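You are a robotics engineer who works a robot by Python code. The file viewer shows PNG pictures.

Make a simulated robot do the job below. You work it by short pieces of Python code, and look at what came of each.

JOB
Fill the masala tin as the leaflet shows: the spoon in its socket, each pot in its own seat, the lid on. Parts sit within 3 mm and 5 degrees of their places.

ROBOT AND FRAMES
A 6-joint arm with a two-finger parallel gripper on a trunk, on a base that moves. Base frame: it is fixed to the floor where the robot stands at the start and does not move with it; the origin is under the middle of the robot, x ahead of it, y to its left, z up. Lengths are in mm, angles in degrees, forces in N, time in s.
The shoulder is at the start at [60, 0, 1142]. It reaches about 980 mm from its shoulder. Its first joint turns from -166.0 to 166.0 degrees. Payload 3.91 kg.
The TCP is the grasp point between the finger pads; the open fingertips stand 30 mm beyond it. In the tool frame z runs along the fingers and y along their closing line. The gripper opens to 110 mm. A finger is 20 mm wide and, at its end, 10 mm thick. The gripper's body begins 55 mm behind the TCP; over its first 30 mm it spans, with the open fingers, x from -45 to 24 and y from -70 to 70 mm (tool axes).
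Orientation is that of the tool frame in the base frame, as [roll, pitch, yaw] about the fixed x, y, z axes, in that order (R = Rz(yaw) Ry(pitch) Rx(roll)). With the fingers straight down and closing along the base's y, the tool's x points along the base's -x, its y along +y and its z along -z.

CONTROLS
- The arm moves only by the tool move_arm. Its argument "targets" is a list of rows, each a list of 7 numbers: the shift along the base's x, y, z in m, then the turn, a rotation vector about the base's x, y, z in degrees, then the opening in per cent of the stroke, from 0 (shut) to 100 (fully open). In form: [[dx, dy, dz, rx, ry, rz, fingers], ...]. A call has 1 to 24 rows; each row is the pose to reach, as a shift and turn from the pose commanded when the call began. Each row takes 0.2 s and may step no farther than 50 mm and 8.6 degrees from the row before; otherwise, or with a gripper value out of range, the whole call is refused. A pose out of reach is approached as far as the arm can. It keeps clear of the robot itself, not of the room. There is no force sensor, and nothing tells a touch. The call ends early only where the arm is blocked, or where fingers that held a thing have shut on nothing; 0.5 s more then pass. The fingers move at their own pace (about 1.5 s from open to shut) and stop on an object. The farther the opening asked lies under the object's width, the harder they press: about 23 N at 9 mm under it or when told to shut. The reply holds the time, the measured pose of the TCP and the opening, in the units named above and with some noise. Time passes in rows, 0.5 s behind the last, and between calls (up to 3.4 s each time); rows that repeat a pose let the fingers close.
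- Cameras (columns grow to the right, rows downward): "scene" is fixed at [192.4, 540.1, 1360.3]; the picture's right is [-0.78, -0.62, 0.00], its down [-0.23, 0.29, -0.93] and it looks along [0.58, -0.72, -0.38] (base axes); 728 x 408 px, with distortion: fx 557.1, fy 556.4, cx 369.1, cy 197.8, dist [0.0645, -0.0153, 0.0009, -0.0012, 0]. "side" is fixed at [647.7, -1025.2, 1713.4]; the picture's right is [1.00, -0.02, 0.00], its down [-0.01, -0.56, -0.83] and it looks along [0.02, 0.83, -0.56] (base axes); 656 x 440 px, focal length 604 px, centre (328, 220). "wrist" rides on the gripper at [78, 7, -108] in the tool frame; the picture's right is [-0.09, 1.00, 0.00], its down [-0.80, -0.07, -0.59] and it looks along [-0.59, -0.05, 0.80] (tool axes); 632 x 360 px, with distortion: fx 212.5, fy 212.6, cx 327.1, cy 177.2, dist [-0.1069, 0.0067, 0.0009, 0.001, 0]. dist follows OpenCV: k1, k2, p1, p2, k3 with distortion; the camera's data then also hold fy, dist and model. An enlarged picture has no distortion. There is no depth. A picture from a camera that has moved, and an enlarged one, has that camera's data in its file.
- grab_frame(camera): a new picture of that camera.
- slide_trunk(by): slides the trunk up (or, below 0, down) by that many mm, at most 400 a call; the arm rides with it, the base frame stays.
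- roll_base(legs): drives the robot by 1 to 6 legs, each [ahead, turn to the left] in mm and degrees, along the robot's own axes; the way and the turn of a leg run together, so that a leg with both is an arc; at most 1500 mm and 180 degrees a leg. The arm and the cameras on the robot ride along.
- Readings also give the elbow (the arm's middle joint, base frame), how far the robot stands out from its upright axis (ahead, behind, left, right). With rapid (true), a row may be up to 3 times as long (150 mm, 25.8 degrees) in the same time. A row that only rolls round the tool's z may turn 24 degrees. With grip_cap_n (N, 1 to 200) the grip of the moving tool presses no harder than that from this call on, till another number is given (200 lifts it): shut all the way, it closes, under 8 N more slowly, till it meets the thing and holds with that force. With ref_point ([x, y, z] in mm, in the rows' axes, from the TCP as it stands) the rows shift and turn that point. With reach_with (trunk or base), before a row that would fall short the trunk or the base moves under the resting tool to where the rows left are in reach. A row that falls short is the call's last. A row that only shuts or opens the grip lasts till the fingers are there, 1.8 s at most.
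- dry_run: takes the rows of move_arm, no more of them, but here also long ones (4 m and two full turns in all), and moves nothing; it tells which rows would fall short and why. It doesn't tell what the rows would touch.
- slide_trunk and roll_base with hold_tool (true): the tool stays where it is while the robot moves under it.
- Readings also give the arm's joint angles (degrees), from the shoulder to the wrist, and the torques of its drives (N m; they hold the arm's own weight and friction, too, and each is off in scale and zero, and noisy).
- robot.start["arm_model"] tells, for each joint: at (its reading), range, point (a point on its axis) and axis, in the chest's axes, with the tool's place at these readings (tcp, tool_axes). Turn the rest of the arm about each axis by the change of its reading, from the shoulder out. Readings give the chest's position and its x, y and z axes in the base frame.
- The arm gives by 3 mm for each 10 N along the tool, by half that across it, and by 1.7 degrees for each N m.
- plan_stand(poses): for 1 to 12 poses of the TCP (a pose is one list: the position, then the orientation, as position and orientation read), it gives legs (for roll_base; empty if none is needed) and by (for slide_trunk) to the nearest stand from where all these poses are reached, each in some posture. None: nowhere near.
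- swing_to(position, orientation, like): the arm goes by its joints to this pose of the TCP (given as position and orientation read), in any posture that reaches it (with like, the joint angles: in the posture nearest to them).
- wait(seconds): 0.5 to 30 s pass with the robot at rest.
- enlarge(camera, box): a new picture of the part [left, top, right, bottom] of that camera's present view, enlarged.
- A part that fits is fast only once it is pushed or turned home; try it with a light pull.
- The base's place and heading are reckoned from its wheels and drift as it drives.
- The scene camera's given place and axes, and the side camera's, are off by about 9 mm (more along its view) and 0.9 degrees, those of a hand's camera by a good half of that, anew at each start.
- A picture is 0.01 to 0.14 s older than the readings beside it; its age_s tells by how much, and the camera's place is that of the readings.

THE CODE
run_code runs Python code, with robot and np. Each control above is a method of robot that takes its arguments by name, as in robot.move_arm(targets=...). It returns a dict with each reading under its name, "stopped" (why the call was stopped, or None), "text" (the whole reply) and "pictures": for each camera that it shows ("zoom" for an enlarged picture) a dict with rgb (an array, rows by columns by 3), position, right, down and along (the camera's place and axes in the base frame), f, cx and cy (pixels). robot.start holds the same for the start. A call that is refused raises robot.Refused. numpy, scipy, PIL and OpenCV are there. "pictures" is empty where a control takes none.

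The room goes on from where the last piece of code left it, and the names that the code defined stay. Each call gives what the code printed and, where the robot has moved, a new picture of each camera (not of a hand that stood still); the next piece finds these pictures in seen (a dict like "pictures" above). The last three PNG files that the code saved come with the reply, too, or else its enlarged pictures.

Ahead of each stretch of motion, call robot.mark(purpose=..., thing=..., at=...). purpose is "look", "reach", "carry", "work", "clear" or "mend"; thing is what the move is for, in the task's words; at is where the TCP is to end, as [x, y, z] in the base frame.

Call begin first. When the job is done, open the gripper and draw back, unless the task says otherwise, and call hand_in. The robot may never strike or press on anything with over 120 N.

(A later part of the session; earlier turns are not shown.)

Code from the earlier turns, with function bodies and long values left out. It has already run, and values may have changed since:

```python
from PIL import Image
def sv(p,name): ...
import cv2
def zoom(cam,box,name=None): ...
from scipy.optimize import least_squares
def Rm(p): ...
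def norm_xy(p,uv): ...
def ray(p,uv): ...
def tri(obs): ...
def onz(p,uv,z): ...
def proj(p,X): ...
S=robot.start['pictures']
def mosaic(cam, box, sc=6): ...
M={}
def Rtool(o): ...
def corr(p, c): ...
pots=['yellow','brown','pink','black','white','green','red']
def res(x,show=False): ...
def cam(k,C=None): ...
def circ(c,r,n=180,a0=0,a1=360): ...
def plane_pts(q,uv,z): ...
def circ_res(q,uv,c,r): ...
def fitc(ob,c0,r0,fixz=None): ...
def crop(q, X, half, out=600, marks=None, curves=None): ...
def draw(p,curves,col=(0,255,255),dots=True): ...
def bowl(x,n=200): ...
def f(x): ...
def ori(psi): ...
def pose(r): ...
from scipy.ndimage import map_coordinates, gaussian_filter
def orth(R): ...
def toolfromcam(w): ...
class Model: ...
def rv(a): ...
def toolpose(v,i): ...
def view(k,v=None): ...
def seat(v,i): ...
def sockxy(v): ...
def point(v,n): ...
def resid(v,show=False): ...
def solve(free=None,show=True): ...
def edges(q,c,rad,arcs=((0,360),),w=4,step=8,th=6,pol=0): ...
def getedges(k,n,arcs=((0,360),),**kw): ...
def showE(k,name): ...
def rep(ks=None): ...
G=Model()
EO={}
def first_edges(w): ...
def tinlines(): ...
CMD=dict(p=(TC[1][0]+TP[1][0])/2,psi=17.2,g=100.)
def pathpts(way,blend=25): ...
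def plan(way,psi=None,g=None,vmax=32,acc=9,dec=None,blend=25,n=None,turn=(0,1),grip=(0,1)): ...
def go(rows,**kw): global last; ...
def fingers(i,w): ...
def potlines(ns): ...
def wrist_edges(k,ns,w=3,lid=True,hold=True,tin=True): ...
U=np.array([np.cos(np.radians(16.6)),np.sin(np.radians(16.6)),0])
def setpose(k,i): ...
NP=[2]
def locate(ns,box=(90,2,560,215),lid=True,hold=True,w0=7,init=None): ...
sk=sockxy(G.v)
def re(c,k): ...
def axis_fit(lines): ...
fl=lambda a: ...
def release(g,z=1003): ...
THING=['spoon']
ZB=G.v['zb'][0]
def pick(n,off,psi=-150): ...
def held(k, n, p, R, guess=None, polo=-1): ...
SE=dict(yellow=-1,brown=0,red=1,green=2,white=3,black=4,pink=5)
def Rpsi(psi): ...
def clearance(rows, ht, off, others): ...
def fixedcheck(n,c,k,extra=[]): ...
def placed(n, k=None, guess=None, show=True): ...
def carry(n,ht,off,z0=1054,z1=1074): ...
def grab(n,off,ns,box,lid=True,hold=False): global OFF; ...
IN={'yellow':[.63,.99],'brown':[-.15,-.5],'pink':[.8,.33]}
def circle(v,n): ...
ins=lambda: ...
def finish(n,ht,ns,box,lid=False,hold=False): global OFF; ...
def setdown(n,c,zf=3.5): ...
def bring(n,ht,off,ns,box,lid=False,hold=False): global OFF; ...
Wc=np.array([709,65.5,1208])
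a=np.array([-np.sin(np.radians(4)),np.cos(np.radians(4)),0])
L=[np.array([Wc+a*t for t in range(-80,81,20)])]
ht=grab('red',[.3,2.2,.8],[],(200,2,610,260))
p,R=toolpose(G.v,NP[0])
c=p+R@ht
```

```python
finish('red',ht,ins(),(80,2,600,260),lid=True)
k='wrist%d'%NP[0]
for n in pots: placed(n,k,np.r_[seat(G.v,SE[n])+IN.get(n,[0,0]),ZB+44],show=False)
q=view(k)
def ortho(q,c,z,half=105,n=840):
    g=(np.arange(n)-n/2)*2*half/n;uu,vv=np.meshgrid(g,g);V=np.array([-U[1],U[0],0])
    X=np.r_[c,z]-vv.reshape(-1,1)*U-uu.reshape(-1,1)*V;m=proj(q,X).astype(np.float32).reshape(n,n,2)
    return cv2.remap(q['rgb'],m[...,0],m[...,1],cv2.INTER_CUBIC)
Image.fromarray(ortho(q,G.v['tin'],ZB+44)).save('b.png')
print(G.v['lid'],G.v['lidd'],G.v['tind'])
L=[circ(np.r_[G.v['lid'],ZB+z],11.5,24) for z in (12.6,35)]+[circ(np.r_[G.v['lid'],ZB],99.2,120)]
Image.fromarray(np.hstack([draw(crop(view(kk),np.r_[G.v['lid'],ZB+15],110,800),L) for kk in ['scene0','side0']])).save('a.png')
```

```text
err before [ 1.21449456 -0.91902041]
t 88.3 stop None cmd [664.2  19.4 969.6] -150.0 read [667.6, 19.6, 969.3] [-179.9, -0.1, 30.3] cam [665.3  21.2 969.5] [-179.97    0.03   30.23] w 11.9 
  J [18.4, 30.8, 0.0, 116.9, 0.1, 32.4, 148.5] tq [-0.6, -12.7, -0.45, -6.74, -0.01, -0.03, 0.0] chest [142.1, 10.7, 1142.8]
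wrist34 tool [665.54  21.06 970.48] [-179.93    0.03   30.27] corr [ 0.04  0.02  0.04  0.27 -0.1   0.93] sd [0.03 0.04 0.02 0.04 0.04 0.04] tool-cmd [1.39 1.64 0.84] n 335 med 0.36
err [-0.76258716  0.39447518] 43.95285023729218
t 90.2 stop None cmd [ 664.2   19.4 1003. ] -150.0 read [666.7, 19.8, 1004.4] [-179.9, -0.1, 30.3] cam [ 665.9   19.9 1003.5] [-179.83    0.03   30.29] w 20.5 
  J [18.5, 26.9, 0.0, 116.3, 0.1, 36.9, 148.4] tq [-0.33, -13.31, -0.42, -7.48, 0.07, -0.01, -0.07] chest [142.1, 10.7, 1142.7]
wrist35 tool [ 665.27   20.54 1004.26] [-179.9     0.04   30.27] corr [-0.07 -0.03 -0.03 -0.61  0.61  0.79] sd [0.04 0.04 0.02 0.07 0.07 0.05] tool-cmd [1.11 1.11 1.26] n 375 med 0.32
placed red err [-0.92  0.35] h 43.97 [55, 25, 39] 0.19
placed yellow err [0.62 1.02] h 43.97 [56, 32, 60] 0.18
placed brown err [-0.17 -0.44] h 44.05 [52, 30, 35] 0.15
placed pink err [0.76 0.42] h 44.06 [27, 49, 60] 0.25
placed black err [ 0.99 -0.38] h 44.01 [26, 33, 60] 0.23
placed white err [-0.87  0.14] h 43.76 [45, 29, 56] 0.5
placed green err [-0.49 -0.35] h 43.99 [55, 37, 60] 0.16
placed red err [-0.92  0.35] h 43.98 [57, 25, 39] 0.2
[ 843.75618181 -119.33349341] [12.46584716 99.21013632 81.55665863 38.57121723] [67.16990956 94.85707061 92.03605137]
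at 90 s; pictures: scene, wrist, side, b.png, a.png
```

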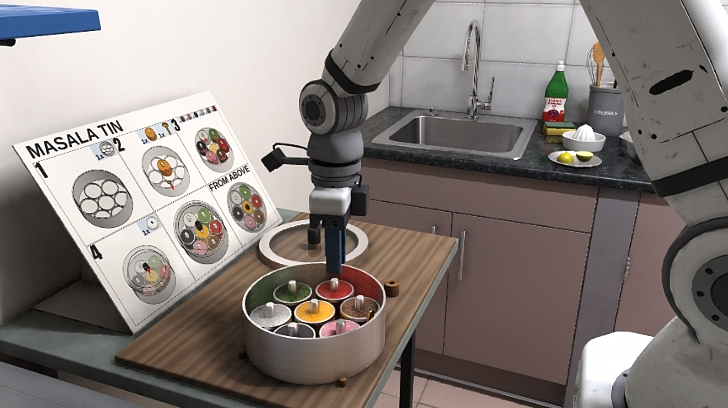

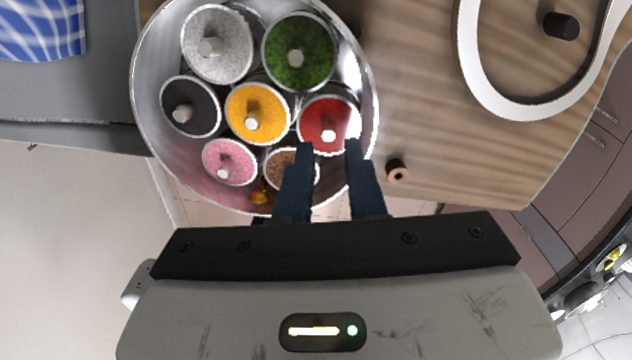

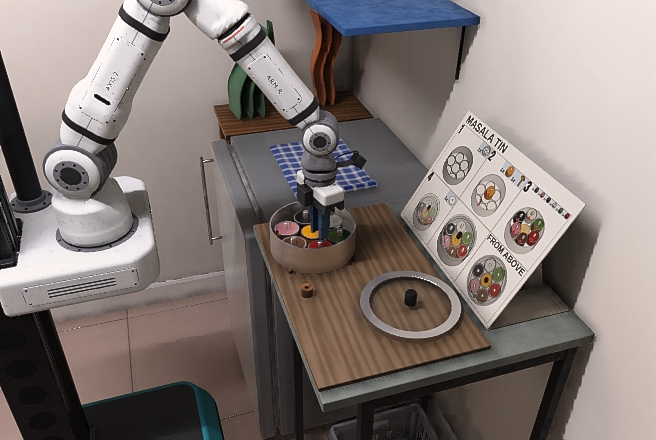

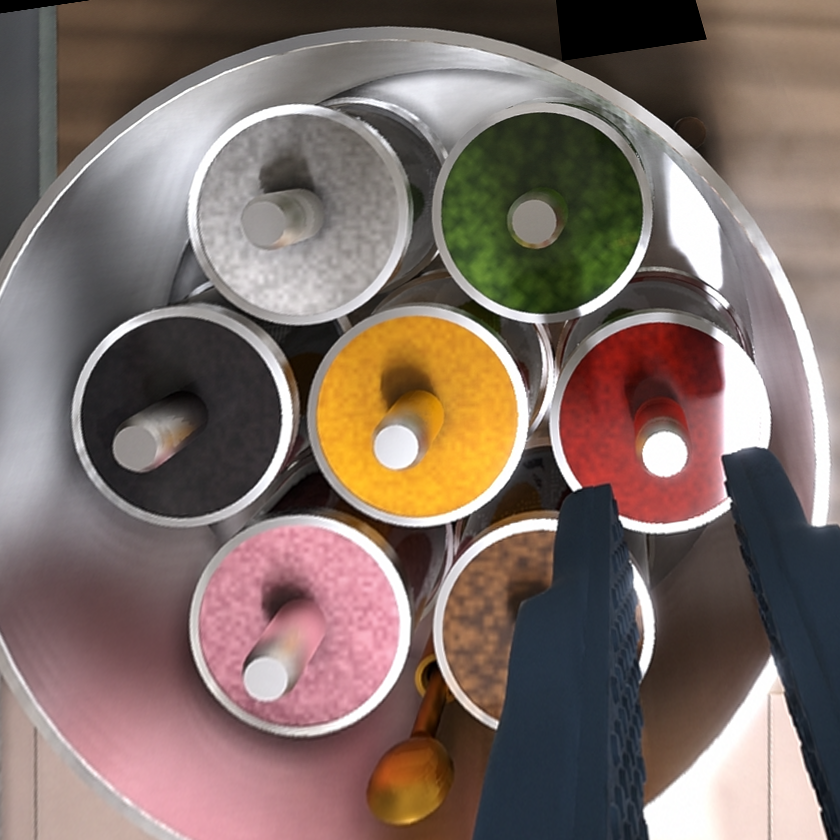

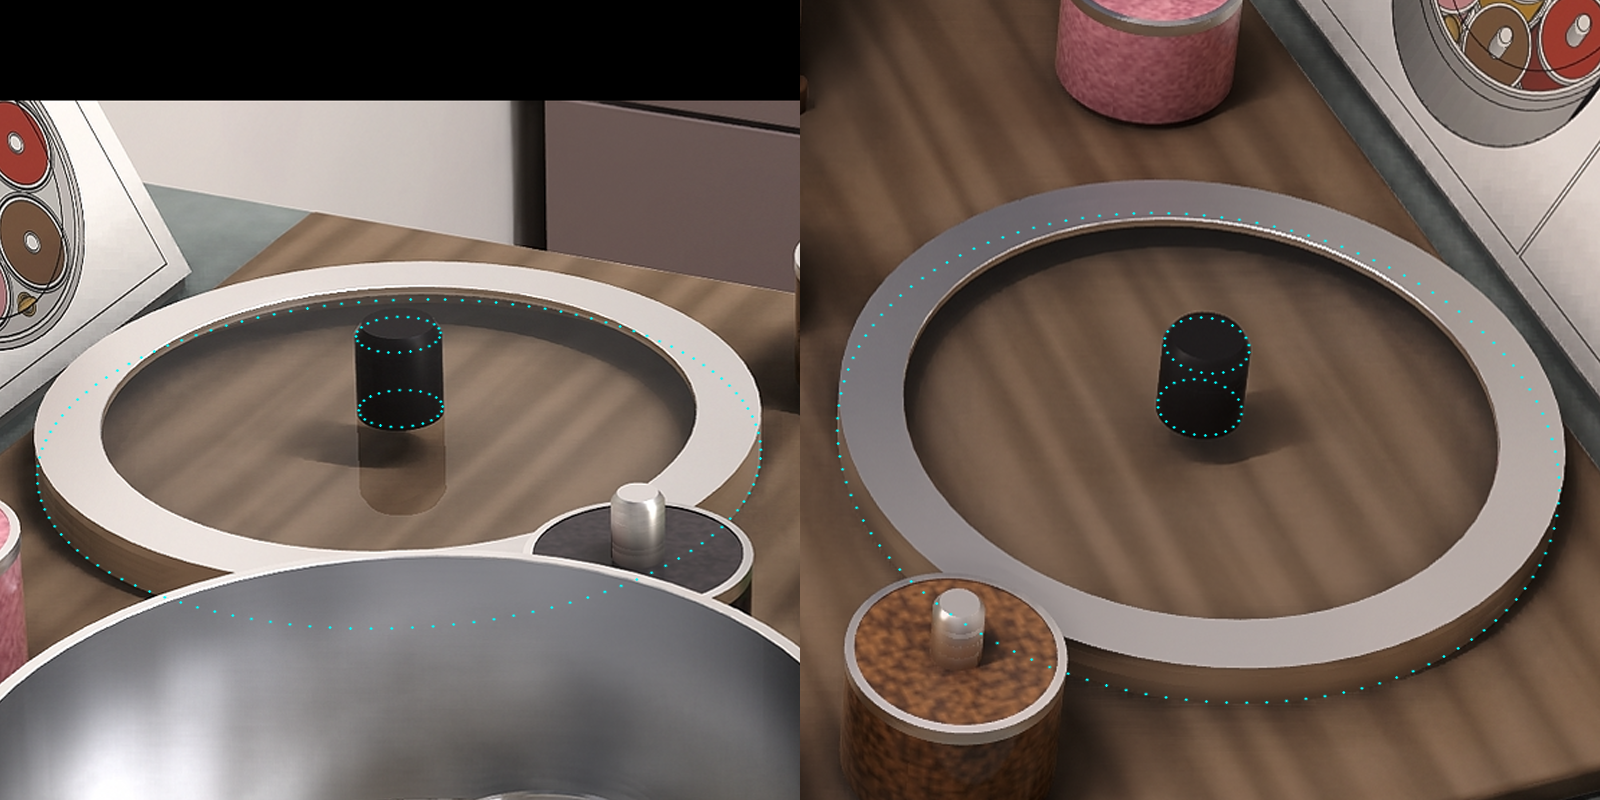

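```python
IN['red']=[-.92,.35]
THING[0]='lid';t=np.r_[G.v['lid'],ZB+46.5];robot.mark(purpose='reach',thing='lid',at=fl(t))
OFF=np.array([.4,3.4,.8]);c=t-OFF
rows=plan([np.r_[c[:2],1008],c],g=42,vmax=42,acc=11,dec=7,blend=32,grip=(0.05,.45));rows.append(rows[-1][:6]+[0.])
go(rows,grip_cap_n=200)
k,p,R=locate([],lid=False,hold=True,box=(100,2,560,260))
def lidfit(k,c,fixed=True,save='a.png'):
    ro,ri=G.v['lidd'][1:3];c=np.array(c,float)
    for cm,kk in(('scene','s'),('side','d')):
        u=proj(corr(S[cm],G.v[cm]),np.vstack([circ(c+[0,0,10],108,24),circ(c-[0,0,30],108,24)]));M[kk]=mosaic(cm,list(np.r_[u.min(0),u.max(0)]),5)
    qs=[view(kk) for kk in['s','d',k]];x=np.r_[c,0,0]
    def tq(q,x):
        Rr=rv([x[3],x[4],0]);z=dict(q);z['position']=x[:3]+Rr.T@(q['position']-x[:3]);z['right'],z['down'],z['along']=Rm(q)@Rr;return z
    for q in qs:q['blur']=gaussian_filter(q['rgb'].astype(np.float32),(0.8,0.8,0))
    for w in(7,4,2.5):
        E=[]
        for q in qs:
            d=q['position']-x[:3];a=np.degrees(np.arctan2(d[1],d[0]))
            E+=[(q,edges(tq(q,x),x[:3],ro,w=w,step=3),ro),(q,edges(tq(q,x),x[:3],ri,[(a-90,a+90)],w=w,step=3),ri)]
        s=least_squares(lambda x:np.concatenate([circ_res(tq(q,x),e,x[:3],r) for q,e,r in E if len(e)]),x,loss='cauchy',f_scale=.7);x=s.x
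    print('lid',x.round(2),'vs tin',(x[:2]-G.v['tin']).round(2),'h',round(x[2]-ZB,2),[len(e) for _,e,_ in E],np.median(np.abs(s.fun)).round(2))
    Image.fromarray(np.hstack([draw(crop(q,x[:3]-[0,0,5],h,640),[circ(x[:3],ro,48)]) for q,h in zip(qs,(108,108,125))])).save(save)
    return x
x=lidfit(k,np.r_[G.v['lid'],ZB+12.5]);ht=R.T@(x[:3]-p);print(ht)
```

```text
t 93.6 stop None cmd [ 843.4 -122.7  938.6] -150.0 read [845.6, -121.6, 938.5] [-179.9, 0.0, 29.9] cam [ 844.7 -120.2  938.5] [-179.85   -0.02   29.96] w 23.4 
  J [30.4, 54.9, 0.0, 73.2, 0.1, 52.0, 136.7] tq [-0.56, -19.04, -0.49, -9.0, 0.02, -0.17, -0.05] chest [142.0, 10.8, 1142.8]
wrist36 tool [ 844.42 -119.84  939.55] [-179.78   -0.     29.96] corr [ 0.05  0.05 -0.   -0.28  0.31  1.06] sd [0.14 0.14 0.14 0.96 0.91 0.52] tool-cmd [1.06 2.9  0.97] n 6 med 0.04
lid [ 843.74 -119.27  905.32   -0.08   -0.03] vs tin [ 192.96 -199.06] h 12.45 [99, 58, 100, 58, 54, 29] 0.26
[-0.30164615 -0.6960972  34.22654355]
at 94 s; pictures: scene, wrist, side, a.png
```

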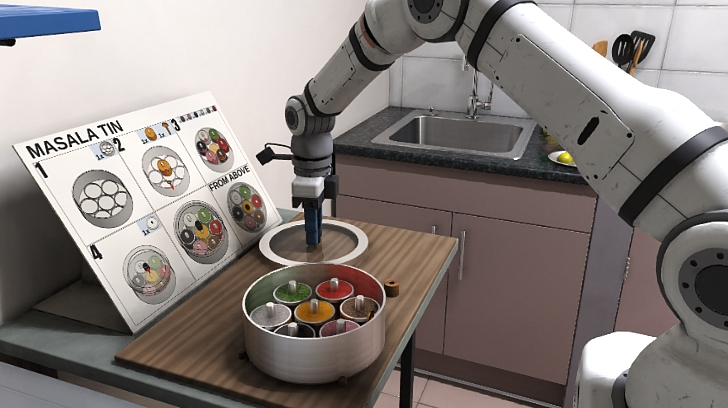

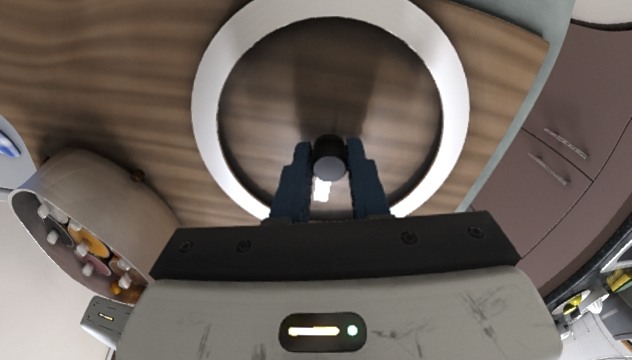

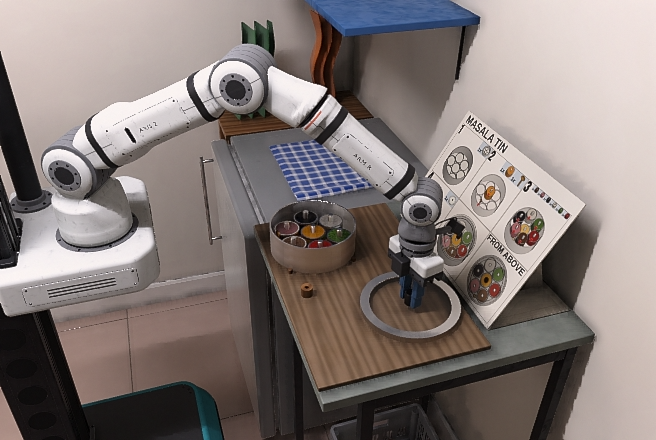

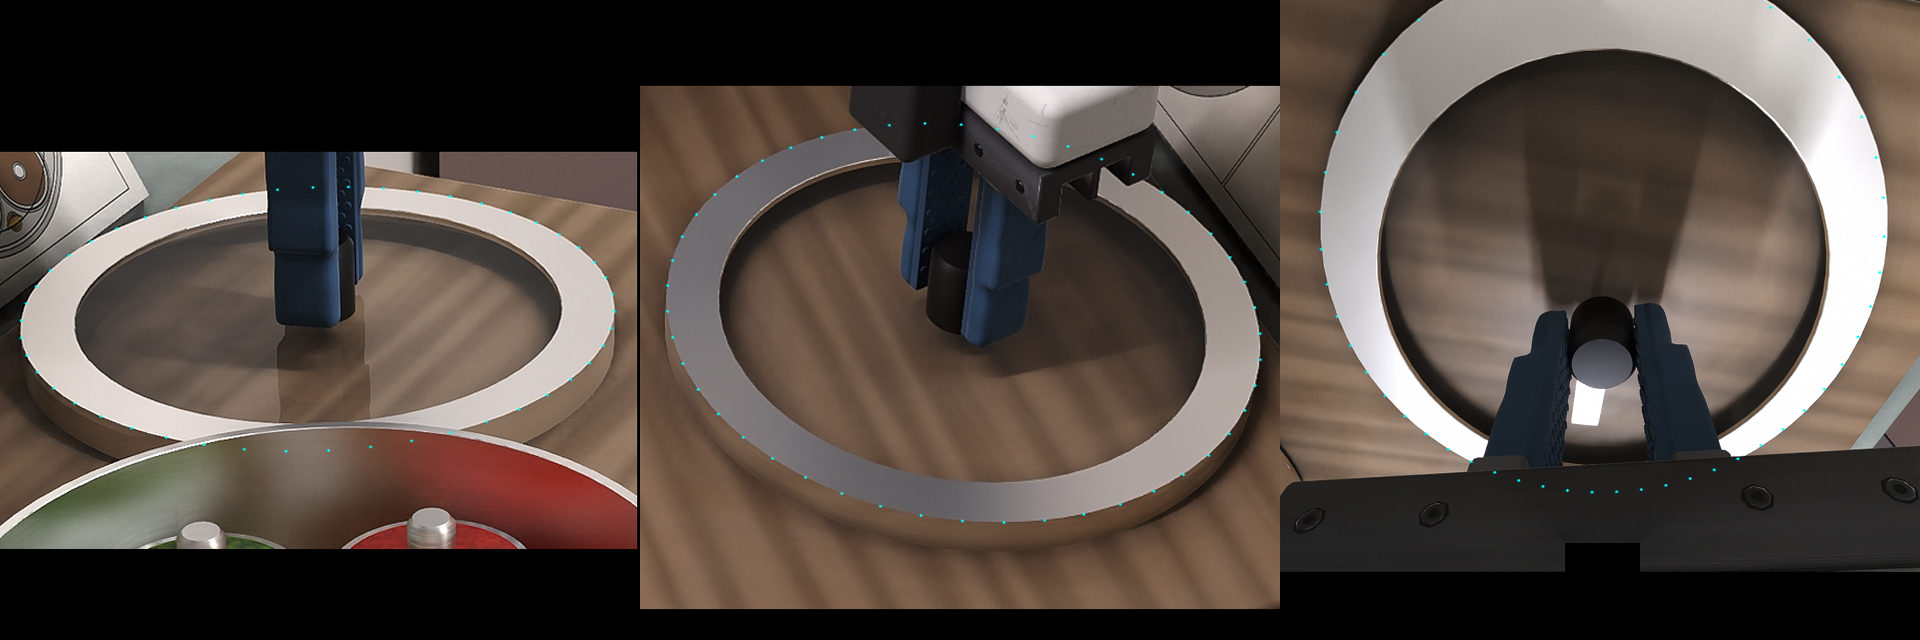

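```python
OFF=np.array([1.0,1.6,.3])
t=np.r_[G.v['tin'],ZB+67.2+5+12.5]-Rpsi(-150)@np.array([-.3,-.1,34.2]);c=t-OFF
robot.mark(purpose='carry',thing='lid',at=fl(t-[0,0,14]))
rows=plan([np.r_[CMD['p'][:2],1035],np.r_[c[:2],1033],c],vmax=32,acc=8,dec=4.5,blend=45);print(len(rows));print(np.round(np.array(rows)[:,:3]*1000).T)
go(rows)
k,p,R=locate(ins(),lid=False,hold=True,box=(100,2,560,260))
EO.pop((k,'tin:o'),None);solve(['pose%d'%NP[0]],False);p,R=toolpose(G.v,NP[0])
x=lidfit(k,p+R@[-.3,-.1,34.2]);ht=R.T@(x[:3]-p);print(ht)
```

```text
17
[[   0.    0.    0.   -1.  -13.  -35.  -57.  -79. -101. -123. -144. -161. -175. -186. -192. -193. -193.]
 [   0.    0.    0.    1.   14.   36.   59.   82.  105.  128.  149.  167.  182.  193.  200.  201.  201.]
 [   5.   17.   37.   66.   91.   96.   96.   96.   95.   95.   95.   95.   94.   89.   82.   76.   73.]]
t 97.3 stop None cmd [ 650.1   78.3 1011.5] -150.0 read [650.3, 80.5, 1010.9] [-179.8, 0.0, 29.9] cam [ 650.4   81.9 1012.1] [-179.85   -0.06   29.96] w 23.3 
  J [10.8, 24.8, 0.0, 118.3, 0.3, 37.0, 156.3] tq [-0.56, -13.32, -0.41, -8.32, 0.05, -0.03, -0.08] chest [142.1, 10.8, 1142.7]
wrist37 tool [ 650.12   81.34 1011.73] [-179.84    0.09   30.02] corr [-0.07  0.13  0.06 -0.23 -0.56 -0.41] sd [0.09 0.11 0.05 0.16 0.15 0.12] tool-cmd [0.03 3.09 0.26] n 190 med 0.26
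lid [650.12  81.43 978.09  -0.01   0.11] vs tin [-0.66  1.65] h 85.22 [112, 60, 81, 52, 94, 57] 0.31
[ 0.08098432  0.00954024 33.6558818 ]
at 97 s; pictures: scene, wrist, side, a.png
```

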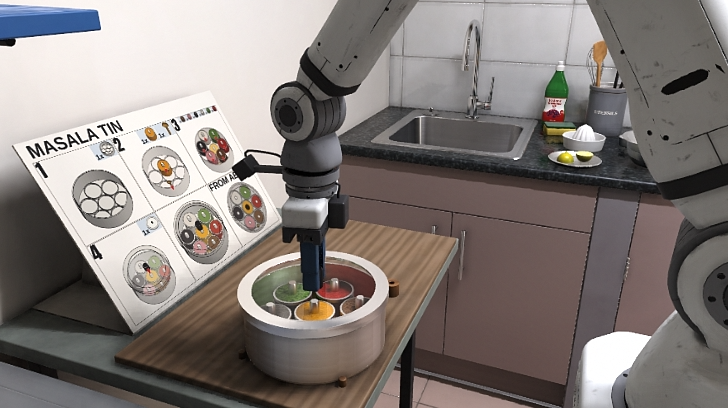

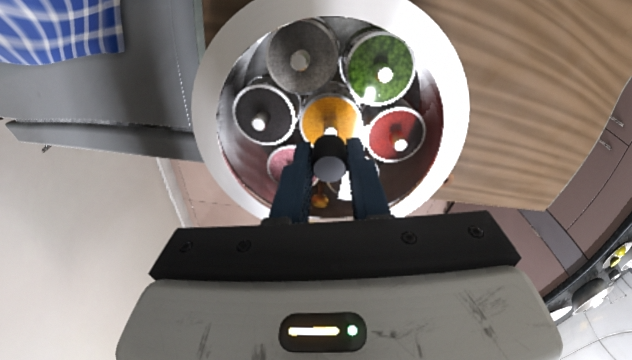

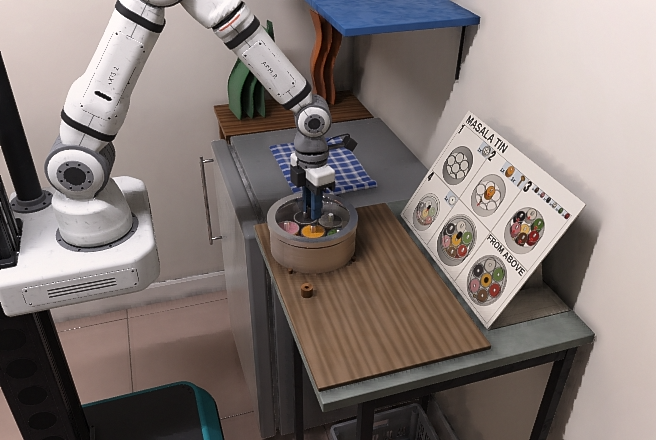

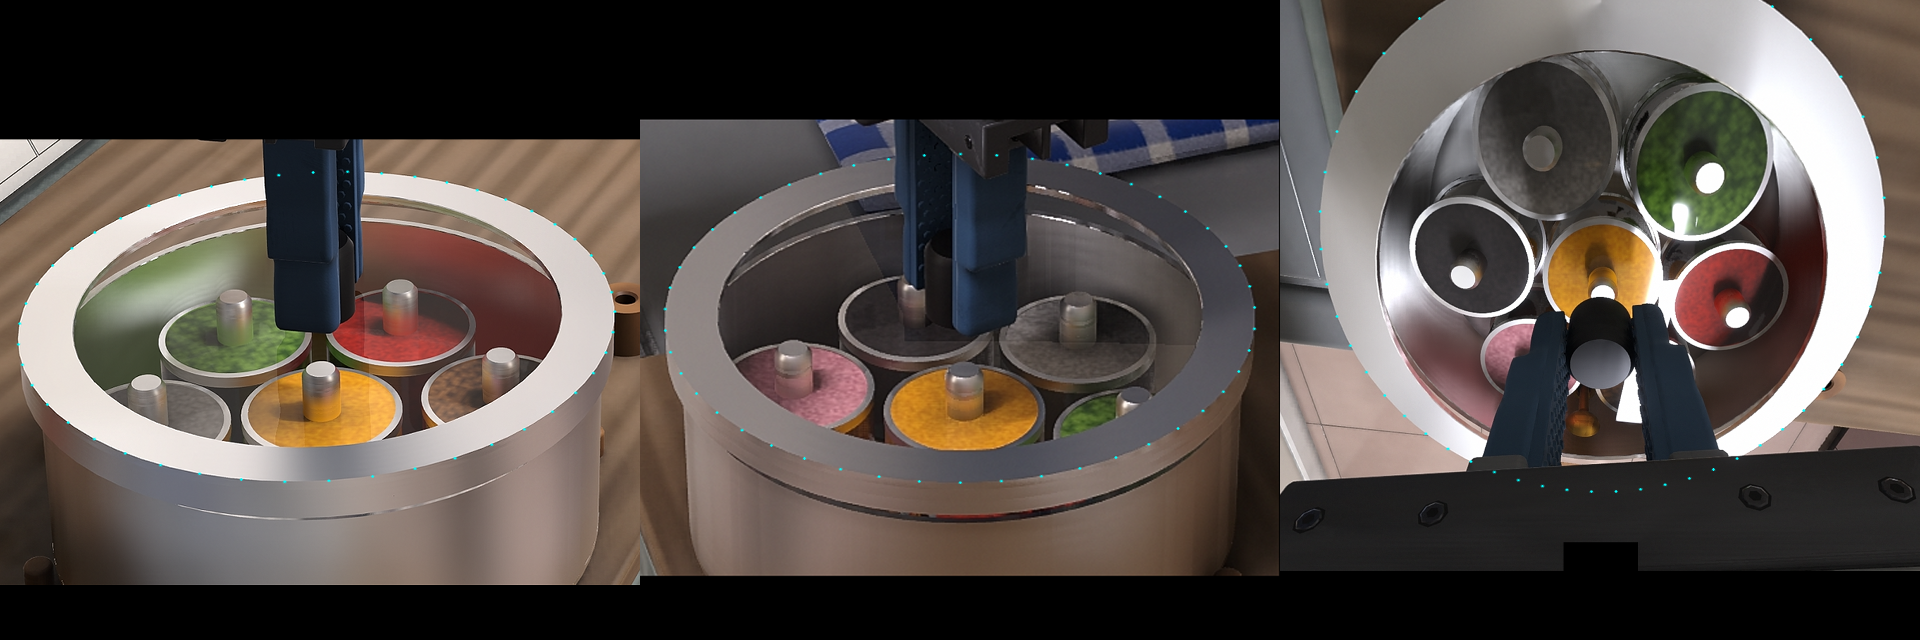

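```python
e=G.v['tin']-x[:2]-[.2,0]
go([[e[0]/1000,e[1]/1000,dz/1000,0,0,0,0.] for dz in (-2,-4.5,-7.5,-10.5,-13,-15,-16)])
OFF=np.array([.3,2.8,1.0])
def lidstate(ht):
    k,p,R=locate(ins(),lid=False,hold=False,box=(100,2,560,260))
    EO.pop((k,'tin:o'),None);solve(['pose%d'%NP[0]],False);p,R=toolpose(G.v,NP[0])
    x=lidfit(k,p+R@ht if ht is not None else np.r_[G.v['tin'],ZB+70]);print('in tool',R.T@(x[:3]-p),'tool-cmd',p-CMD['p']);return x
x=lidstate(ht)
```

```text
t 98.9 stop None cmd [650.6  76.6 995.5] -150.0 read [651.8, 77.6, 994.9] [-179.9, 0.0, 29.8] cam [651.9  78.8 996.6] [-179.86    0.01   29.8 ] w 23.3 
  J [11.2, 26.7, 0.0, 118.4, 0.2, 35.0, 155.9] tq [0.64, -12.68, -0.57, -8.06, -0.35, -0.48, -0.02] chest [141.6, 11.1, 1142.8]
wrist38 tool [651.78  78.88 996.8 ] [-179.86    0.11   29.99] corr [-0.05  0.08  0.18 -0.08  0.07  0.16] sd [0.09 0.1  0.05 0.12 0.12 0.11] tool-cmd [1.23 2.27 1.32] n 185 med 0.2
lid [651.9   78.87 963.15   0.05   0.14] vs tin [ 1.12 -0.92] h 70.28 [112, 57, 80, 52, 90, 55] 0.34
in tool [ 0.16049746  0.14535391 33.64273252] tool-cmd [1.2304986  2.27161601 1.32115474]
at 99 s; pictures: scene, wrist, side, a.png
```

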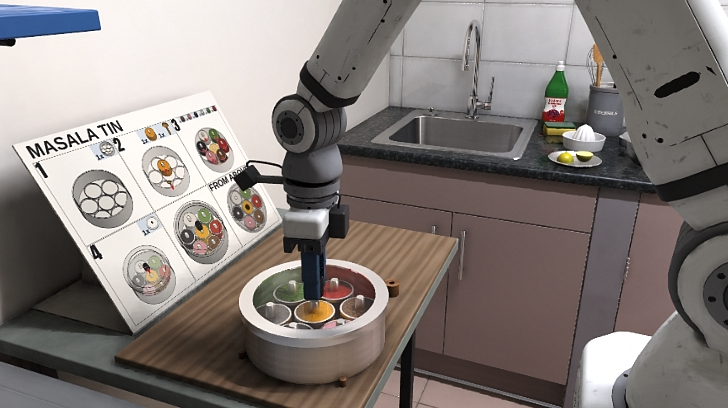

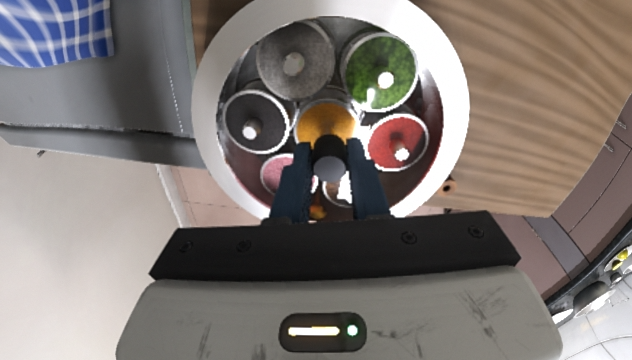

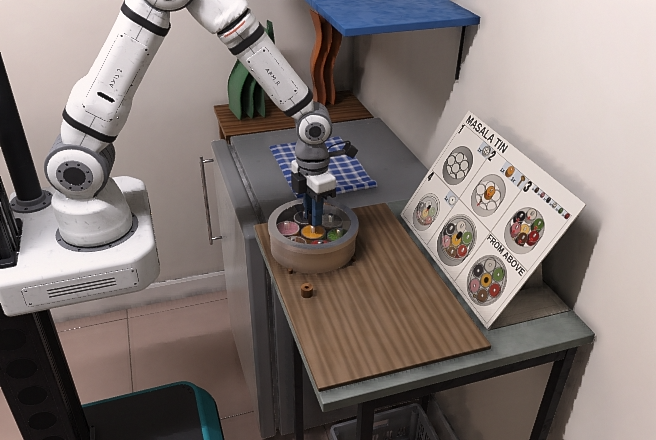

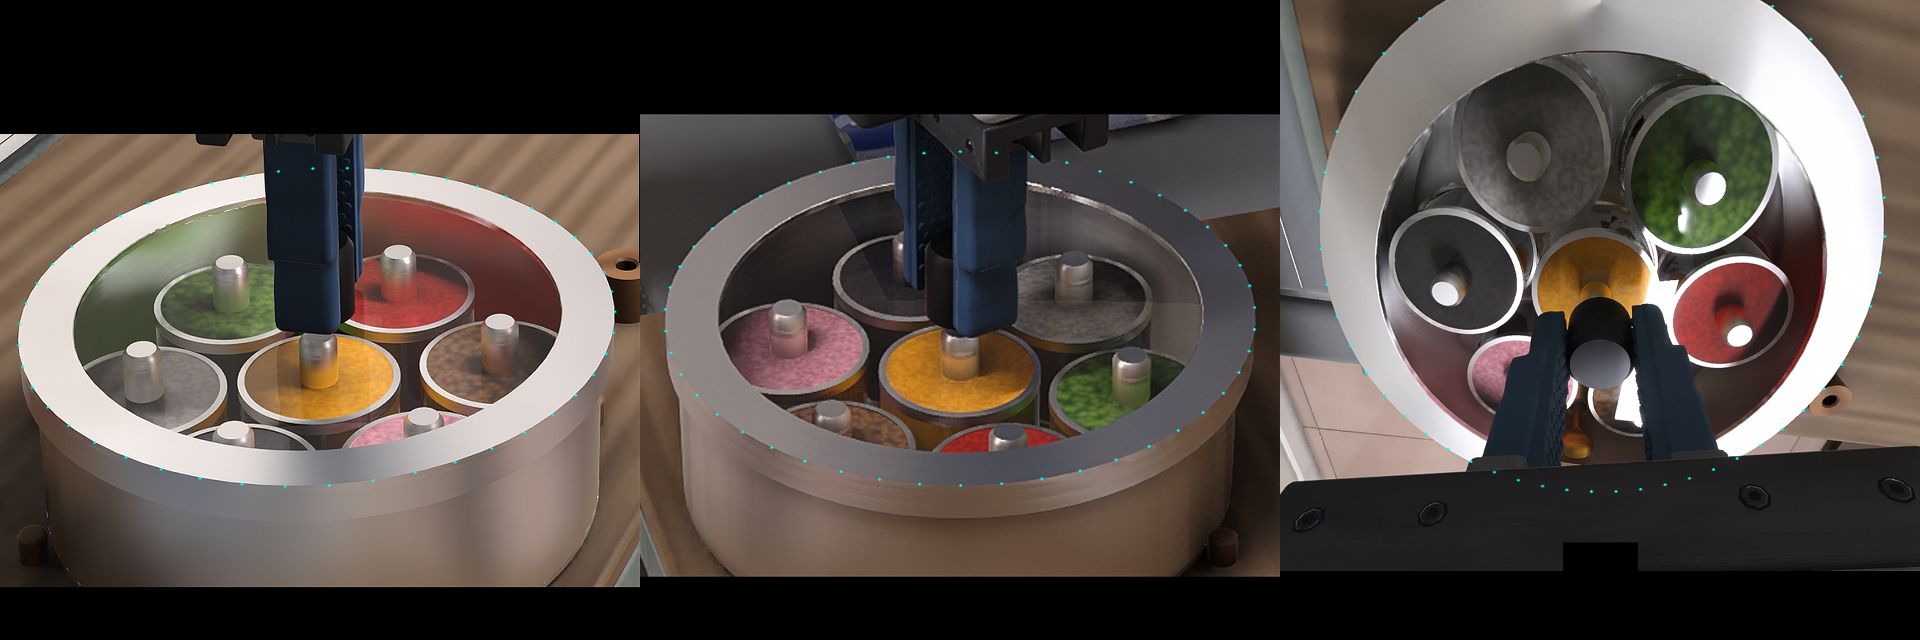

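```python
robot.mark(purpose='work',thing='lid',at=fl(np.r_[G.v['tin'],996.5]))
go([[-.0009,.0010,dz/1000,0,0,0,0.] for dz in (-1,-3,-4.5)])
OFF=np.array([1.2,1.8,5.6])
x=lidstate(None)
```

```text
t 99.7 stop None cmd [649.7  77.6 991. ] -150.0 read [651.8, 77.7, 994.8] [-180.0, -0.1, 29.8] cam [651.9  78.9 996.5] [-179.93   -0.02   29.8 ] w 23.3 
  J [11.1, 26.8, 0.0, 118.3, 0.1, 34.9, 156.1] tq [-1.37, -8.23, -0.55, -3.96, 0.1, 0.01, 0.04] chest [141.9, 10.8, 1142.5]
wrist39 tool [651.75  78.93 996.71] [-179.92    0.09   29.98] corr [-0.04  0.1   0.18 -0.14  0.02  0.23] sd [0.09 0.1  0.05 0.12 0.12 0.11] tool-cmd [2.1  1.32 5.73] n 184 med 0.2
lid [651.89  78.91 963.05   0.01   0.11] vs tin [ 1.11 -0.87] h 70.17 [112, 57, 78, 54, 91, 52] 0.33
in tool [ 0.16028088  0.12711447 33.66388787] tool-cmd [2.09735532 1.32373885 5.73449666]
at 100 s; pictures: scene, wrist, side, a.png
```

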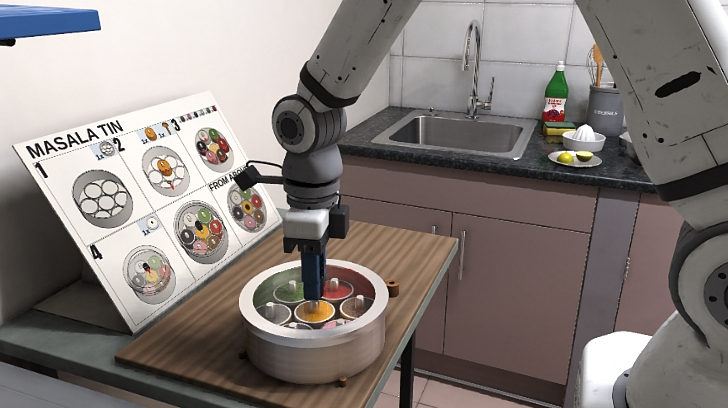

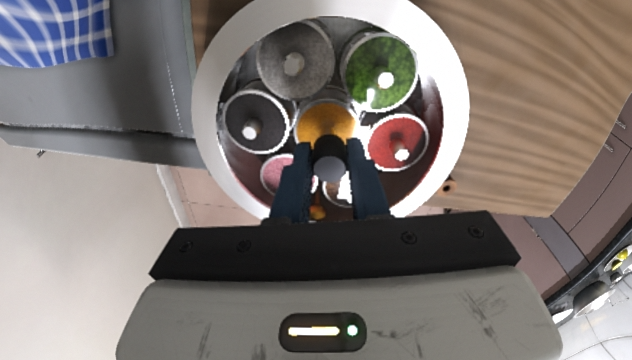

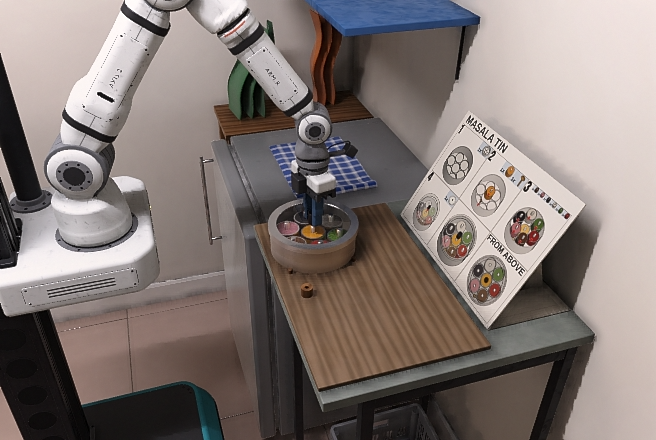

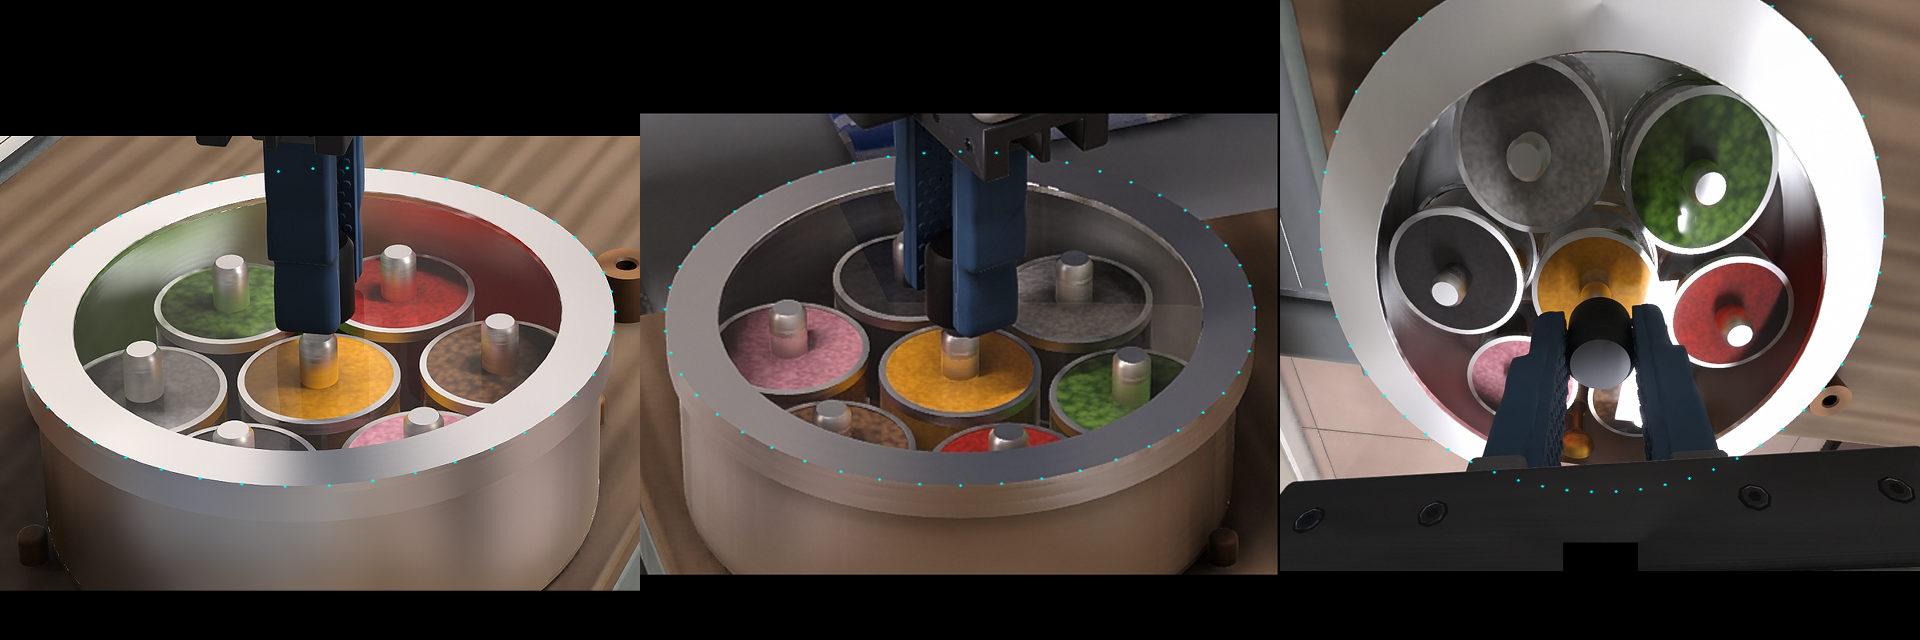

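```python
end=np.array([625,72,1120.])
robot.mark(purpose='clear',thing='lid',at=fl(end))
e0=np.array([.6,-.5,4.5]);p0=CMD['p'].copy();CMD['p']=p0+e0;g0=CMD['g'];CMD['g']=40.
up=plan([np.r_[CMD['p'][:2],1060],end],g=100,vmax=26,acc=8,blend=25,grip=(.1,.8));CMD['p']=p0;CMD['g']=g0
rows=[[*(e0/1000),0,0,0,0.],[*(e0/1000),0,0,0,40.]]+[[*(np.array(r[:3])+e0/1000),*r[3:]] for r in up]
go([[float(v) for v in r] for r in rows])
OFF=np.array([1,1.8,.5])
k,p,R=locate(ins(),lid=False,hold=True,box=(130,2,560,220));EO.pop((k,'tin:o'),None);solve(['pose%d'%NP[0]],False)
x=lidfit(k,x[:3])
for n in pots: placed(n,k,np.r_[seat(G.v,SE[n])+IN.get(n,[-.9,.1]),ZB+44],show=False)
u=proj(corr(robot.grab_frame(camera='wrist')['pictures']['wrist'],G.v['wrist']),np.r_[sk,935])[0]
M['w']=mosaic('wrist',[u[0]-52,u[1]-30,u[0]+52,u[1]+30],6);M['w']['pose']=NP[0]
Image.fromarray(draw(crop(view('w'),np.r_[sk,935],30,500),[np.array([np.r_[sk,z] for z in np.arange(918,960,8)]),circ(*circle(G.v,'sock'),16)])).save('b.png')
```

```text
t 102.8 stop None cmd [ 625.   72. 1120.] -150.0 read [626.8, 72.9, 1118.8] [179.9, 0.2, 29.9] cam [ 625.    75.2 1117.9] [179.81   0.17  29.92] w 110.1 
  J [11.2, 11.6, 0.0, 117.3, -0.3, 51.1, 156.3] tq [-0.57, -10.31, -0.47, -9.74, 0.03, 0.09, 0.0] chest [142.1, 11.2, 1140.4]
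wrist40 tool [ 624.9    74.5  1118.18] [179.77   0.18  30.01] corr [-0.04 -0.02  0.09 -0.07 -0.66  0.27] sd [0.1  0.12 0.05 0.4  0.34 0.21] tool-cmd [-0.1   2.5  -1.82] n 246 med 0.26
lid [651.84  78.94 963.18   0.01   0.06] vs tin [ 1.06 -0.85] h 70.3 [120, 58, 99, 55, 119, 44] 0.28
placed yellow err [0.82 0.92] h 44.02 [55, 56, 60] 0.31
placed brown err [ 0.07 -0.55] h 44.11 [34, 23, 35] 0.11
placed pink err [0.93 0.3 ] h 44.08 [13, 39, 60] 0.24
placed black err [ 1.07 -0.43] h 44.11 [13, 31, 60] 0.31
placed white err [-0.97 -0.05] h 43.84 [31, 57, 43] 0.4
placed green err [-0.41 -0.32] h 44.1 [42, 28, 60] 0.21
placed red err [-0.86  0.38] h 44.19 [39, 18, 50] 0.18
at 103 s; pictures: scene, wrist, side, a.png, b.png
```

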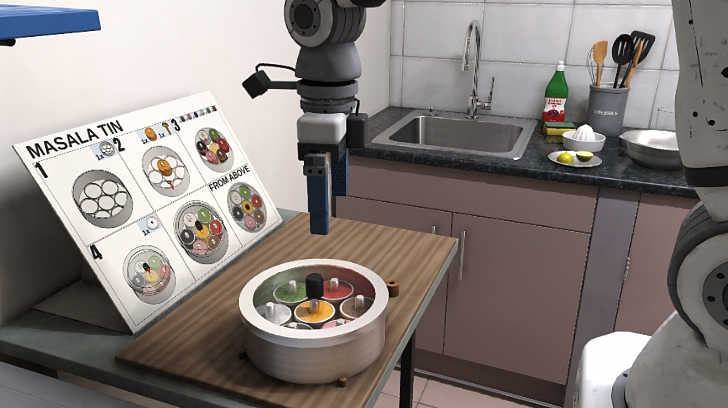

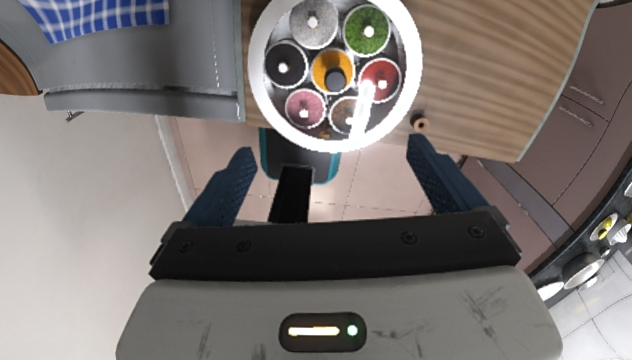

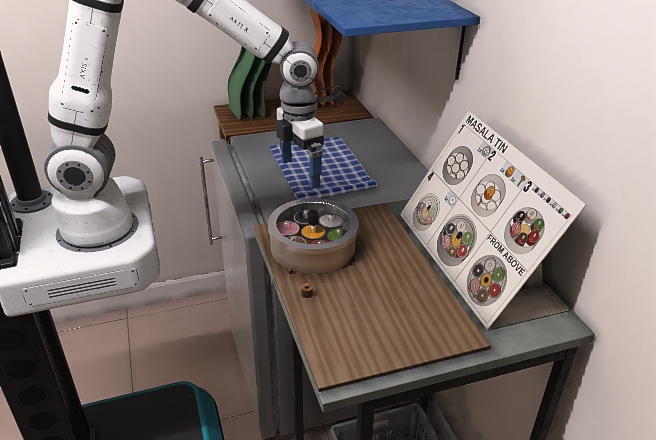

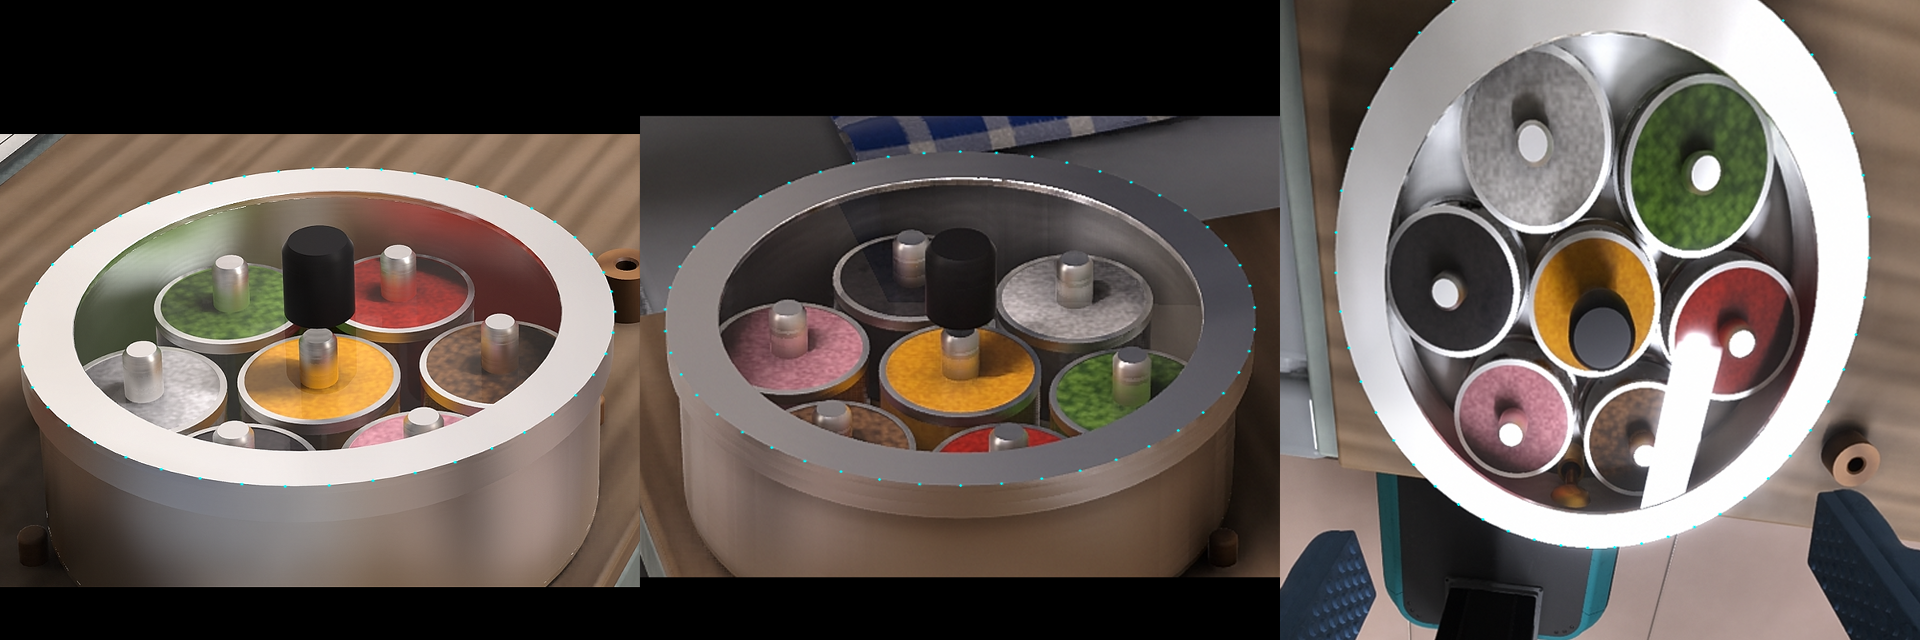

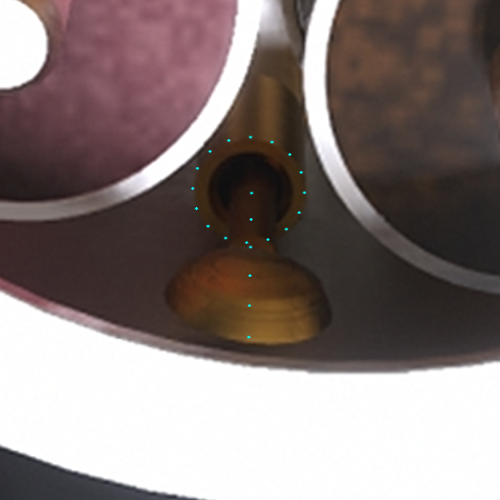

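```python
c=crop(view('w'),np.r_[sk,935],30,500)
a,b=onz(c,(165,296),ZB+55),onz(c,(331,311),ZB+55);m=(a+b)/2
print('yaw',np.degrees(np.arctan2(*(a-b)[[1,0]]))-90,'tin',G.v['ang'],'width',np.linalg.norm(a-b),'bowl centre off',(m+2*U)[:2]-sockxy(G.v))
```

```text
yaw 19.230584232721554 tin [16.6975918] width 19.35966085481132 bowl centre off [ 1.03081574 -0.12950918]
at 103 s; pictures: none, as the robot has not moved
```

Request:
hand_in()

```text
Handed in.
```

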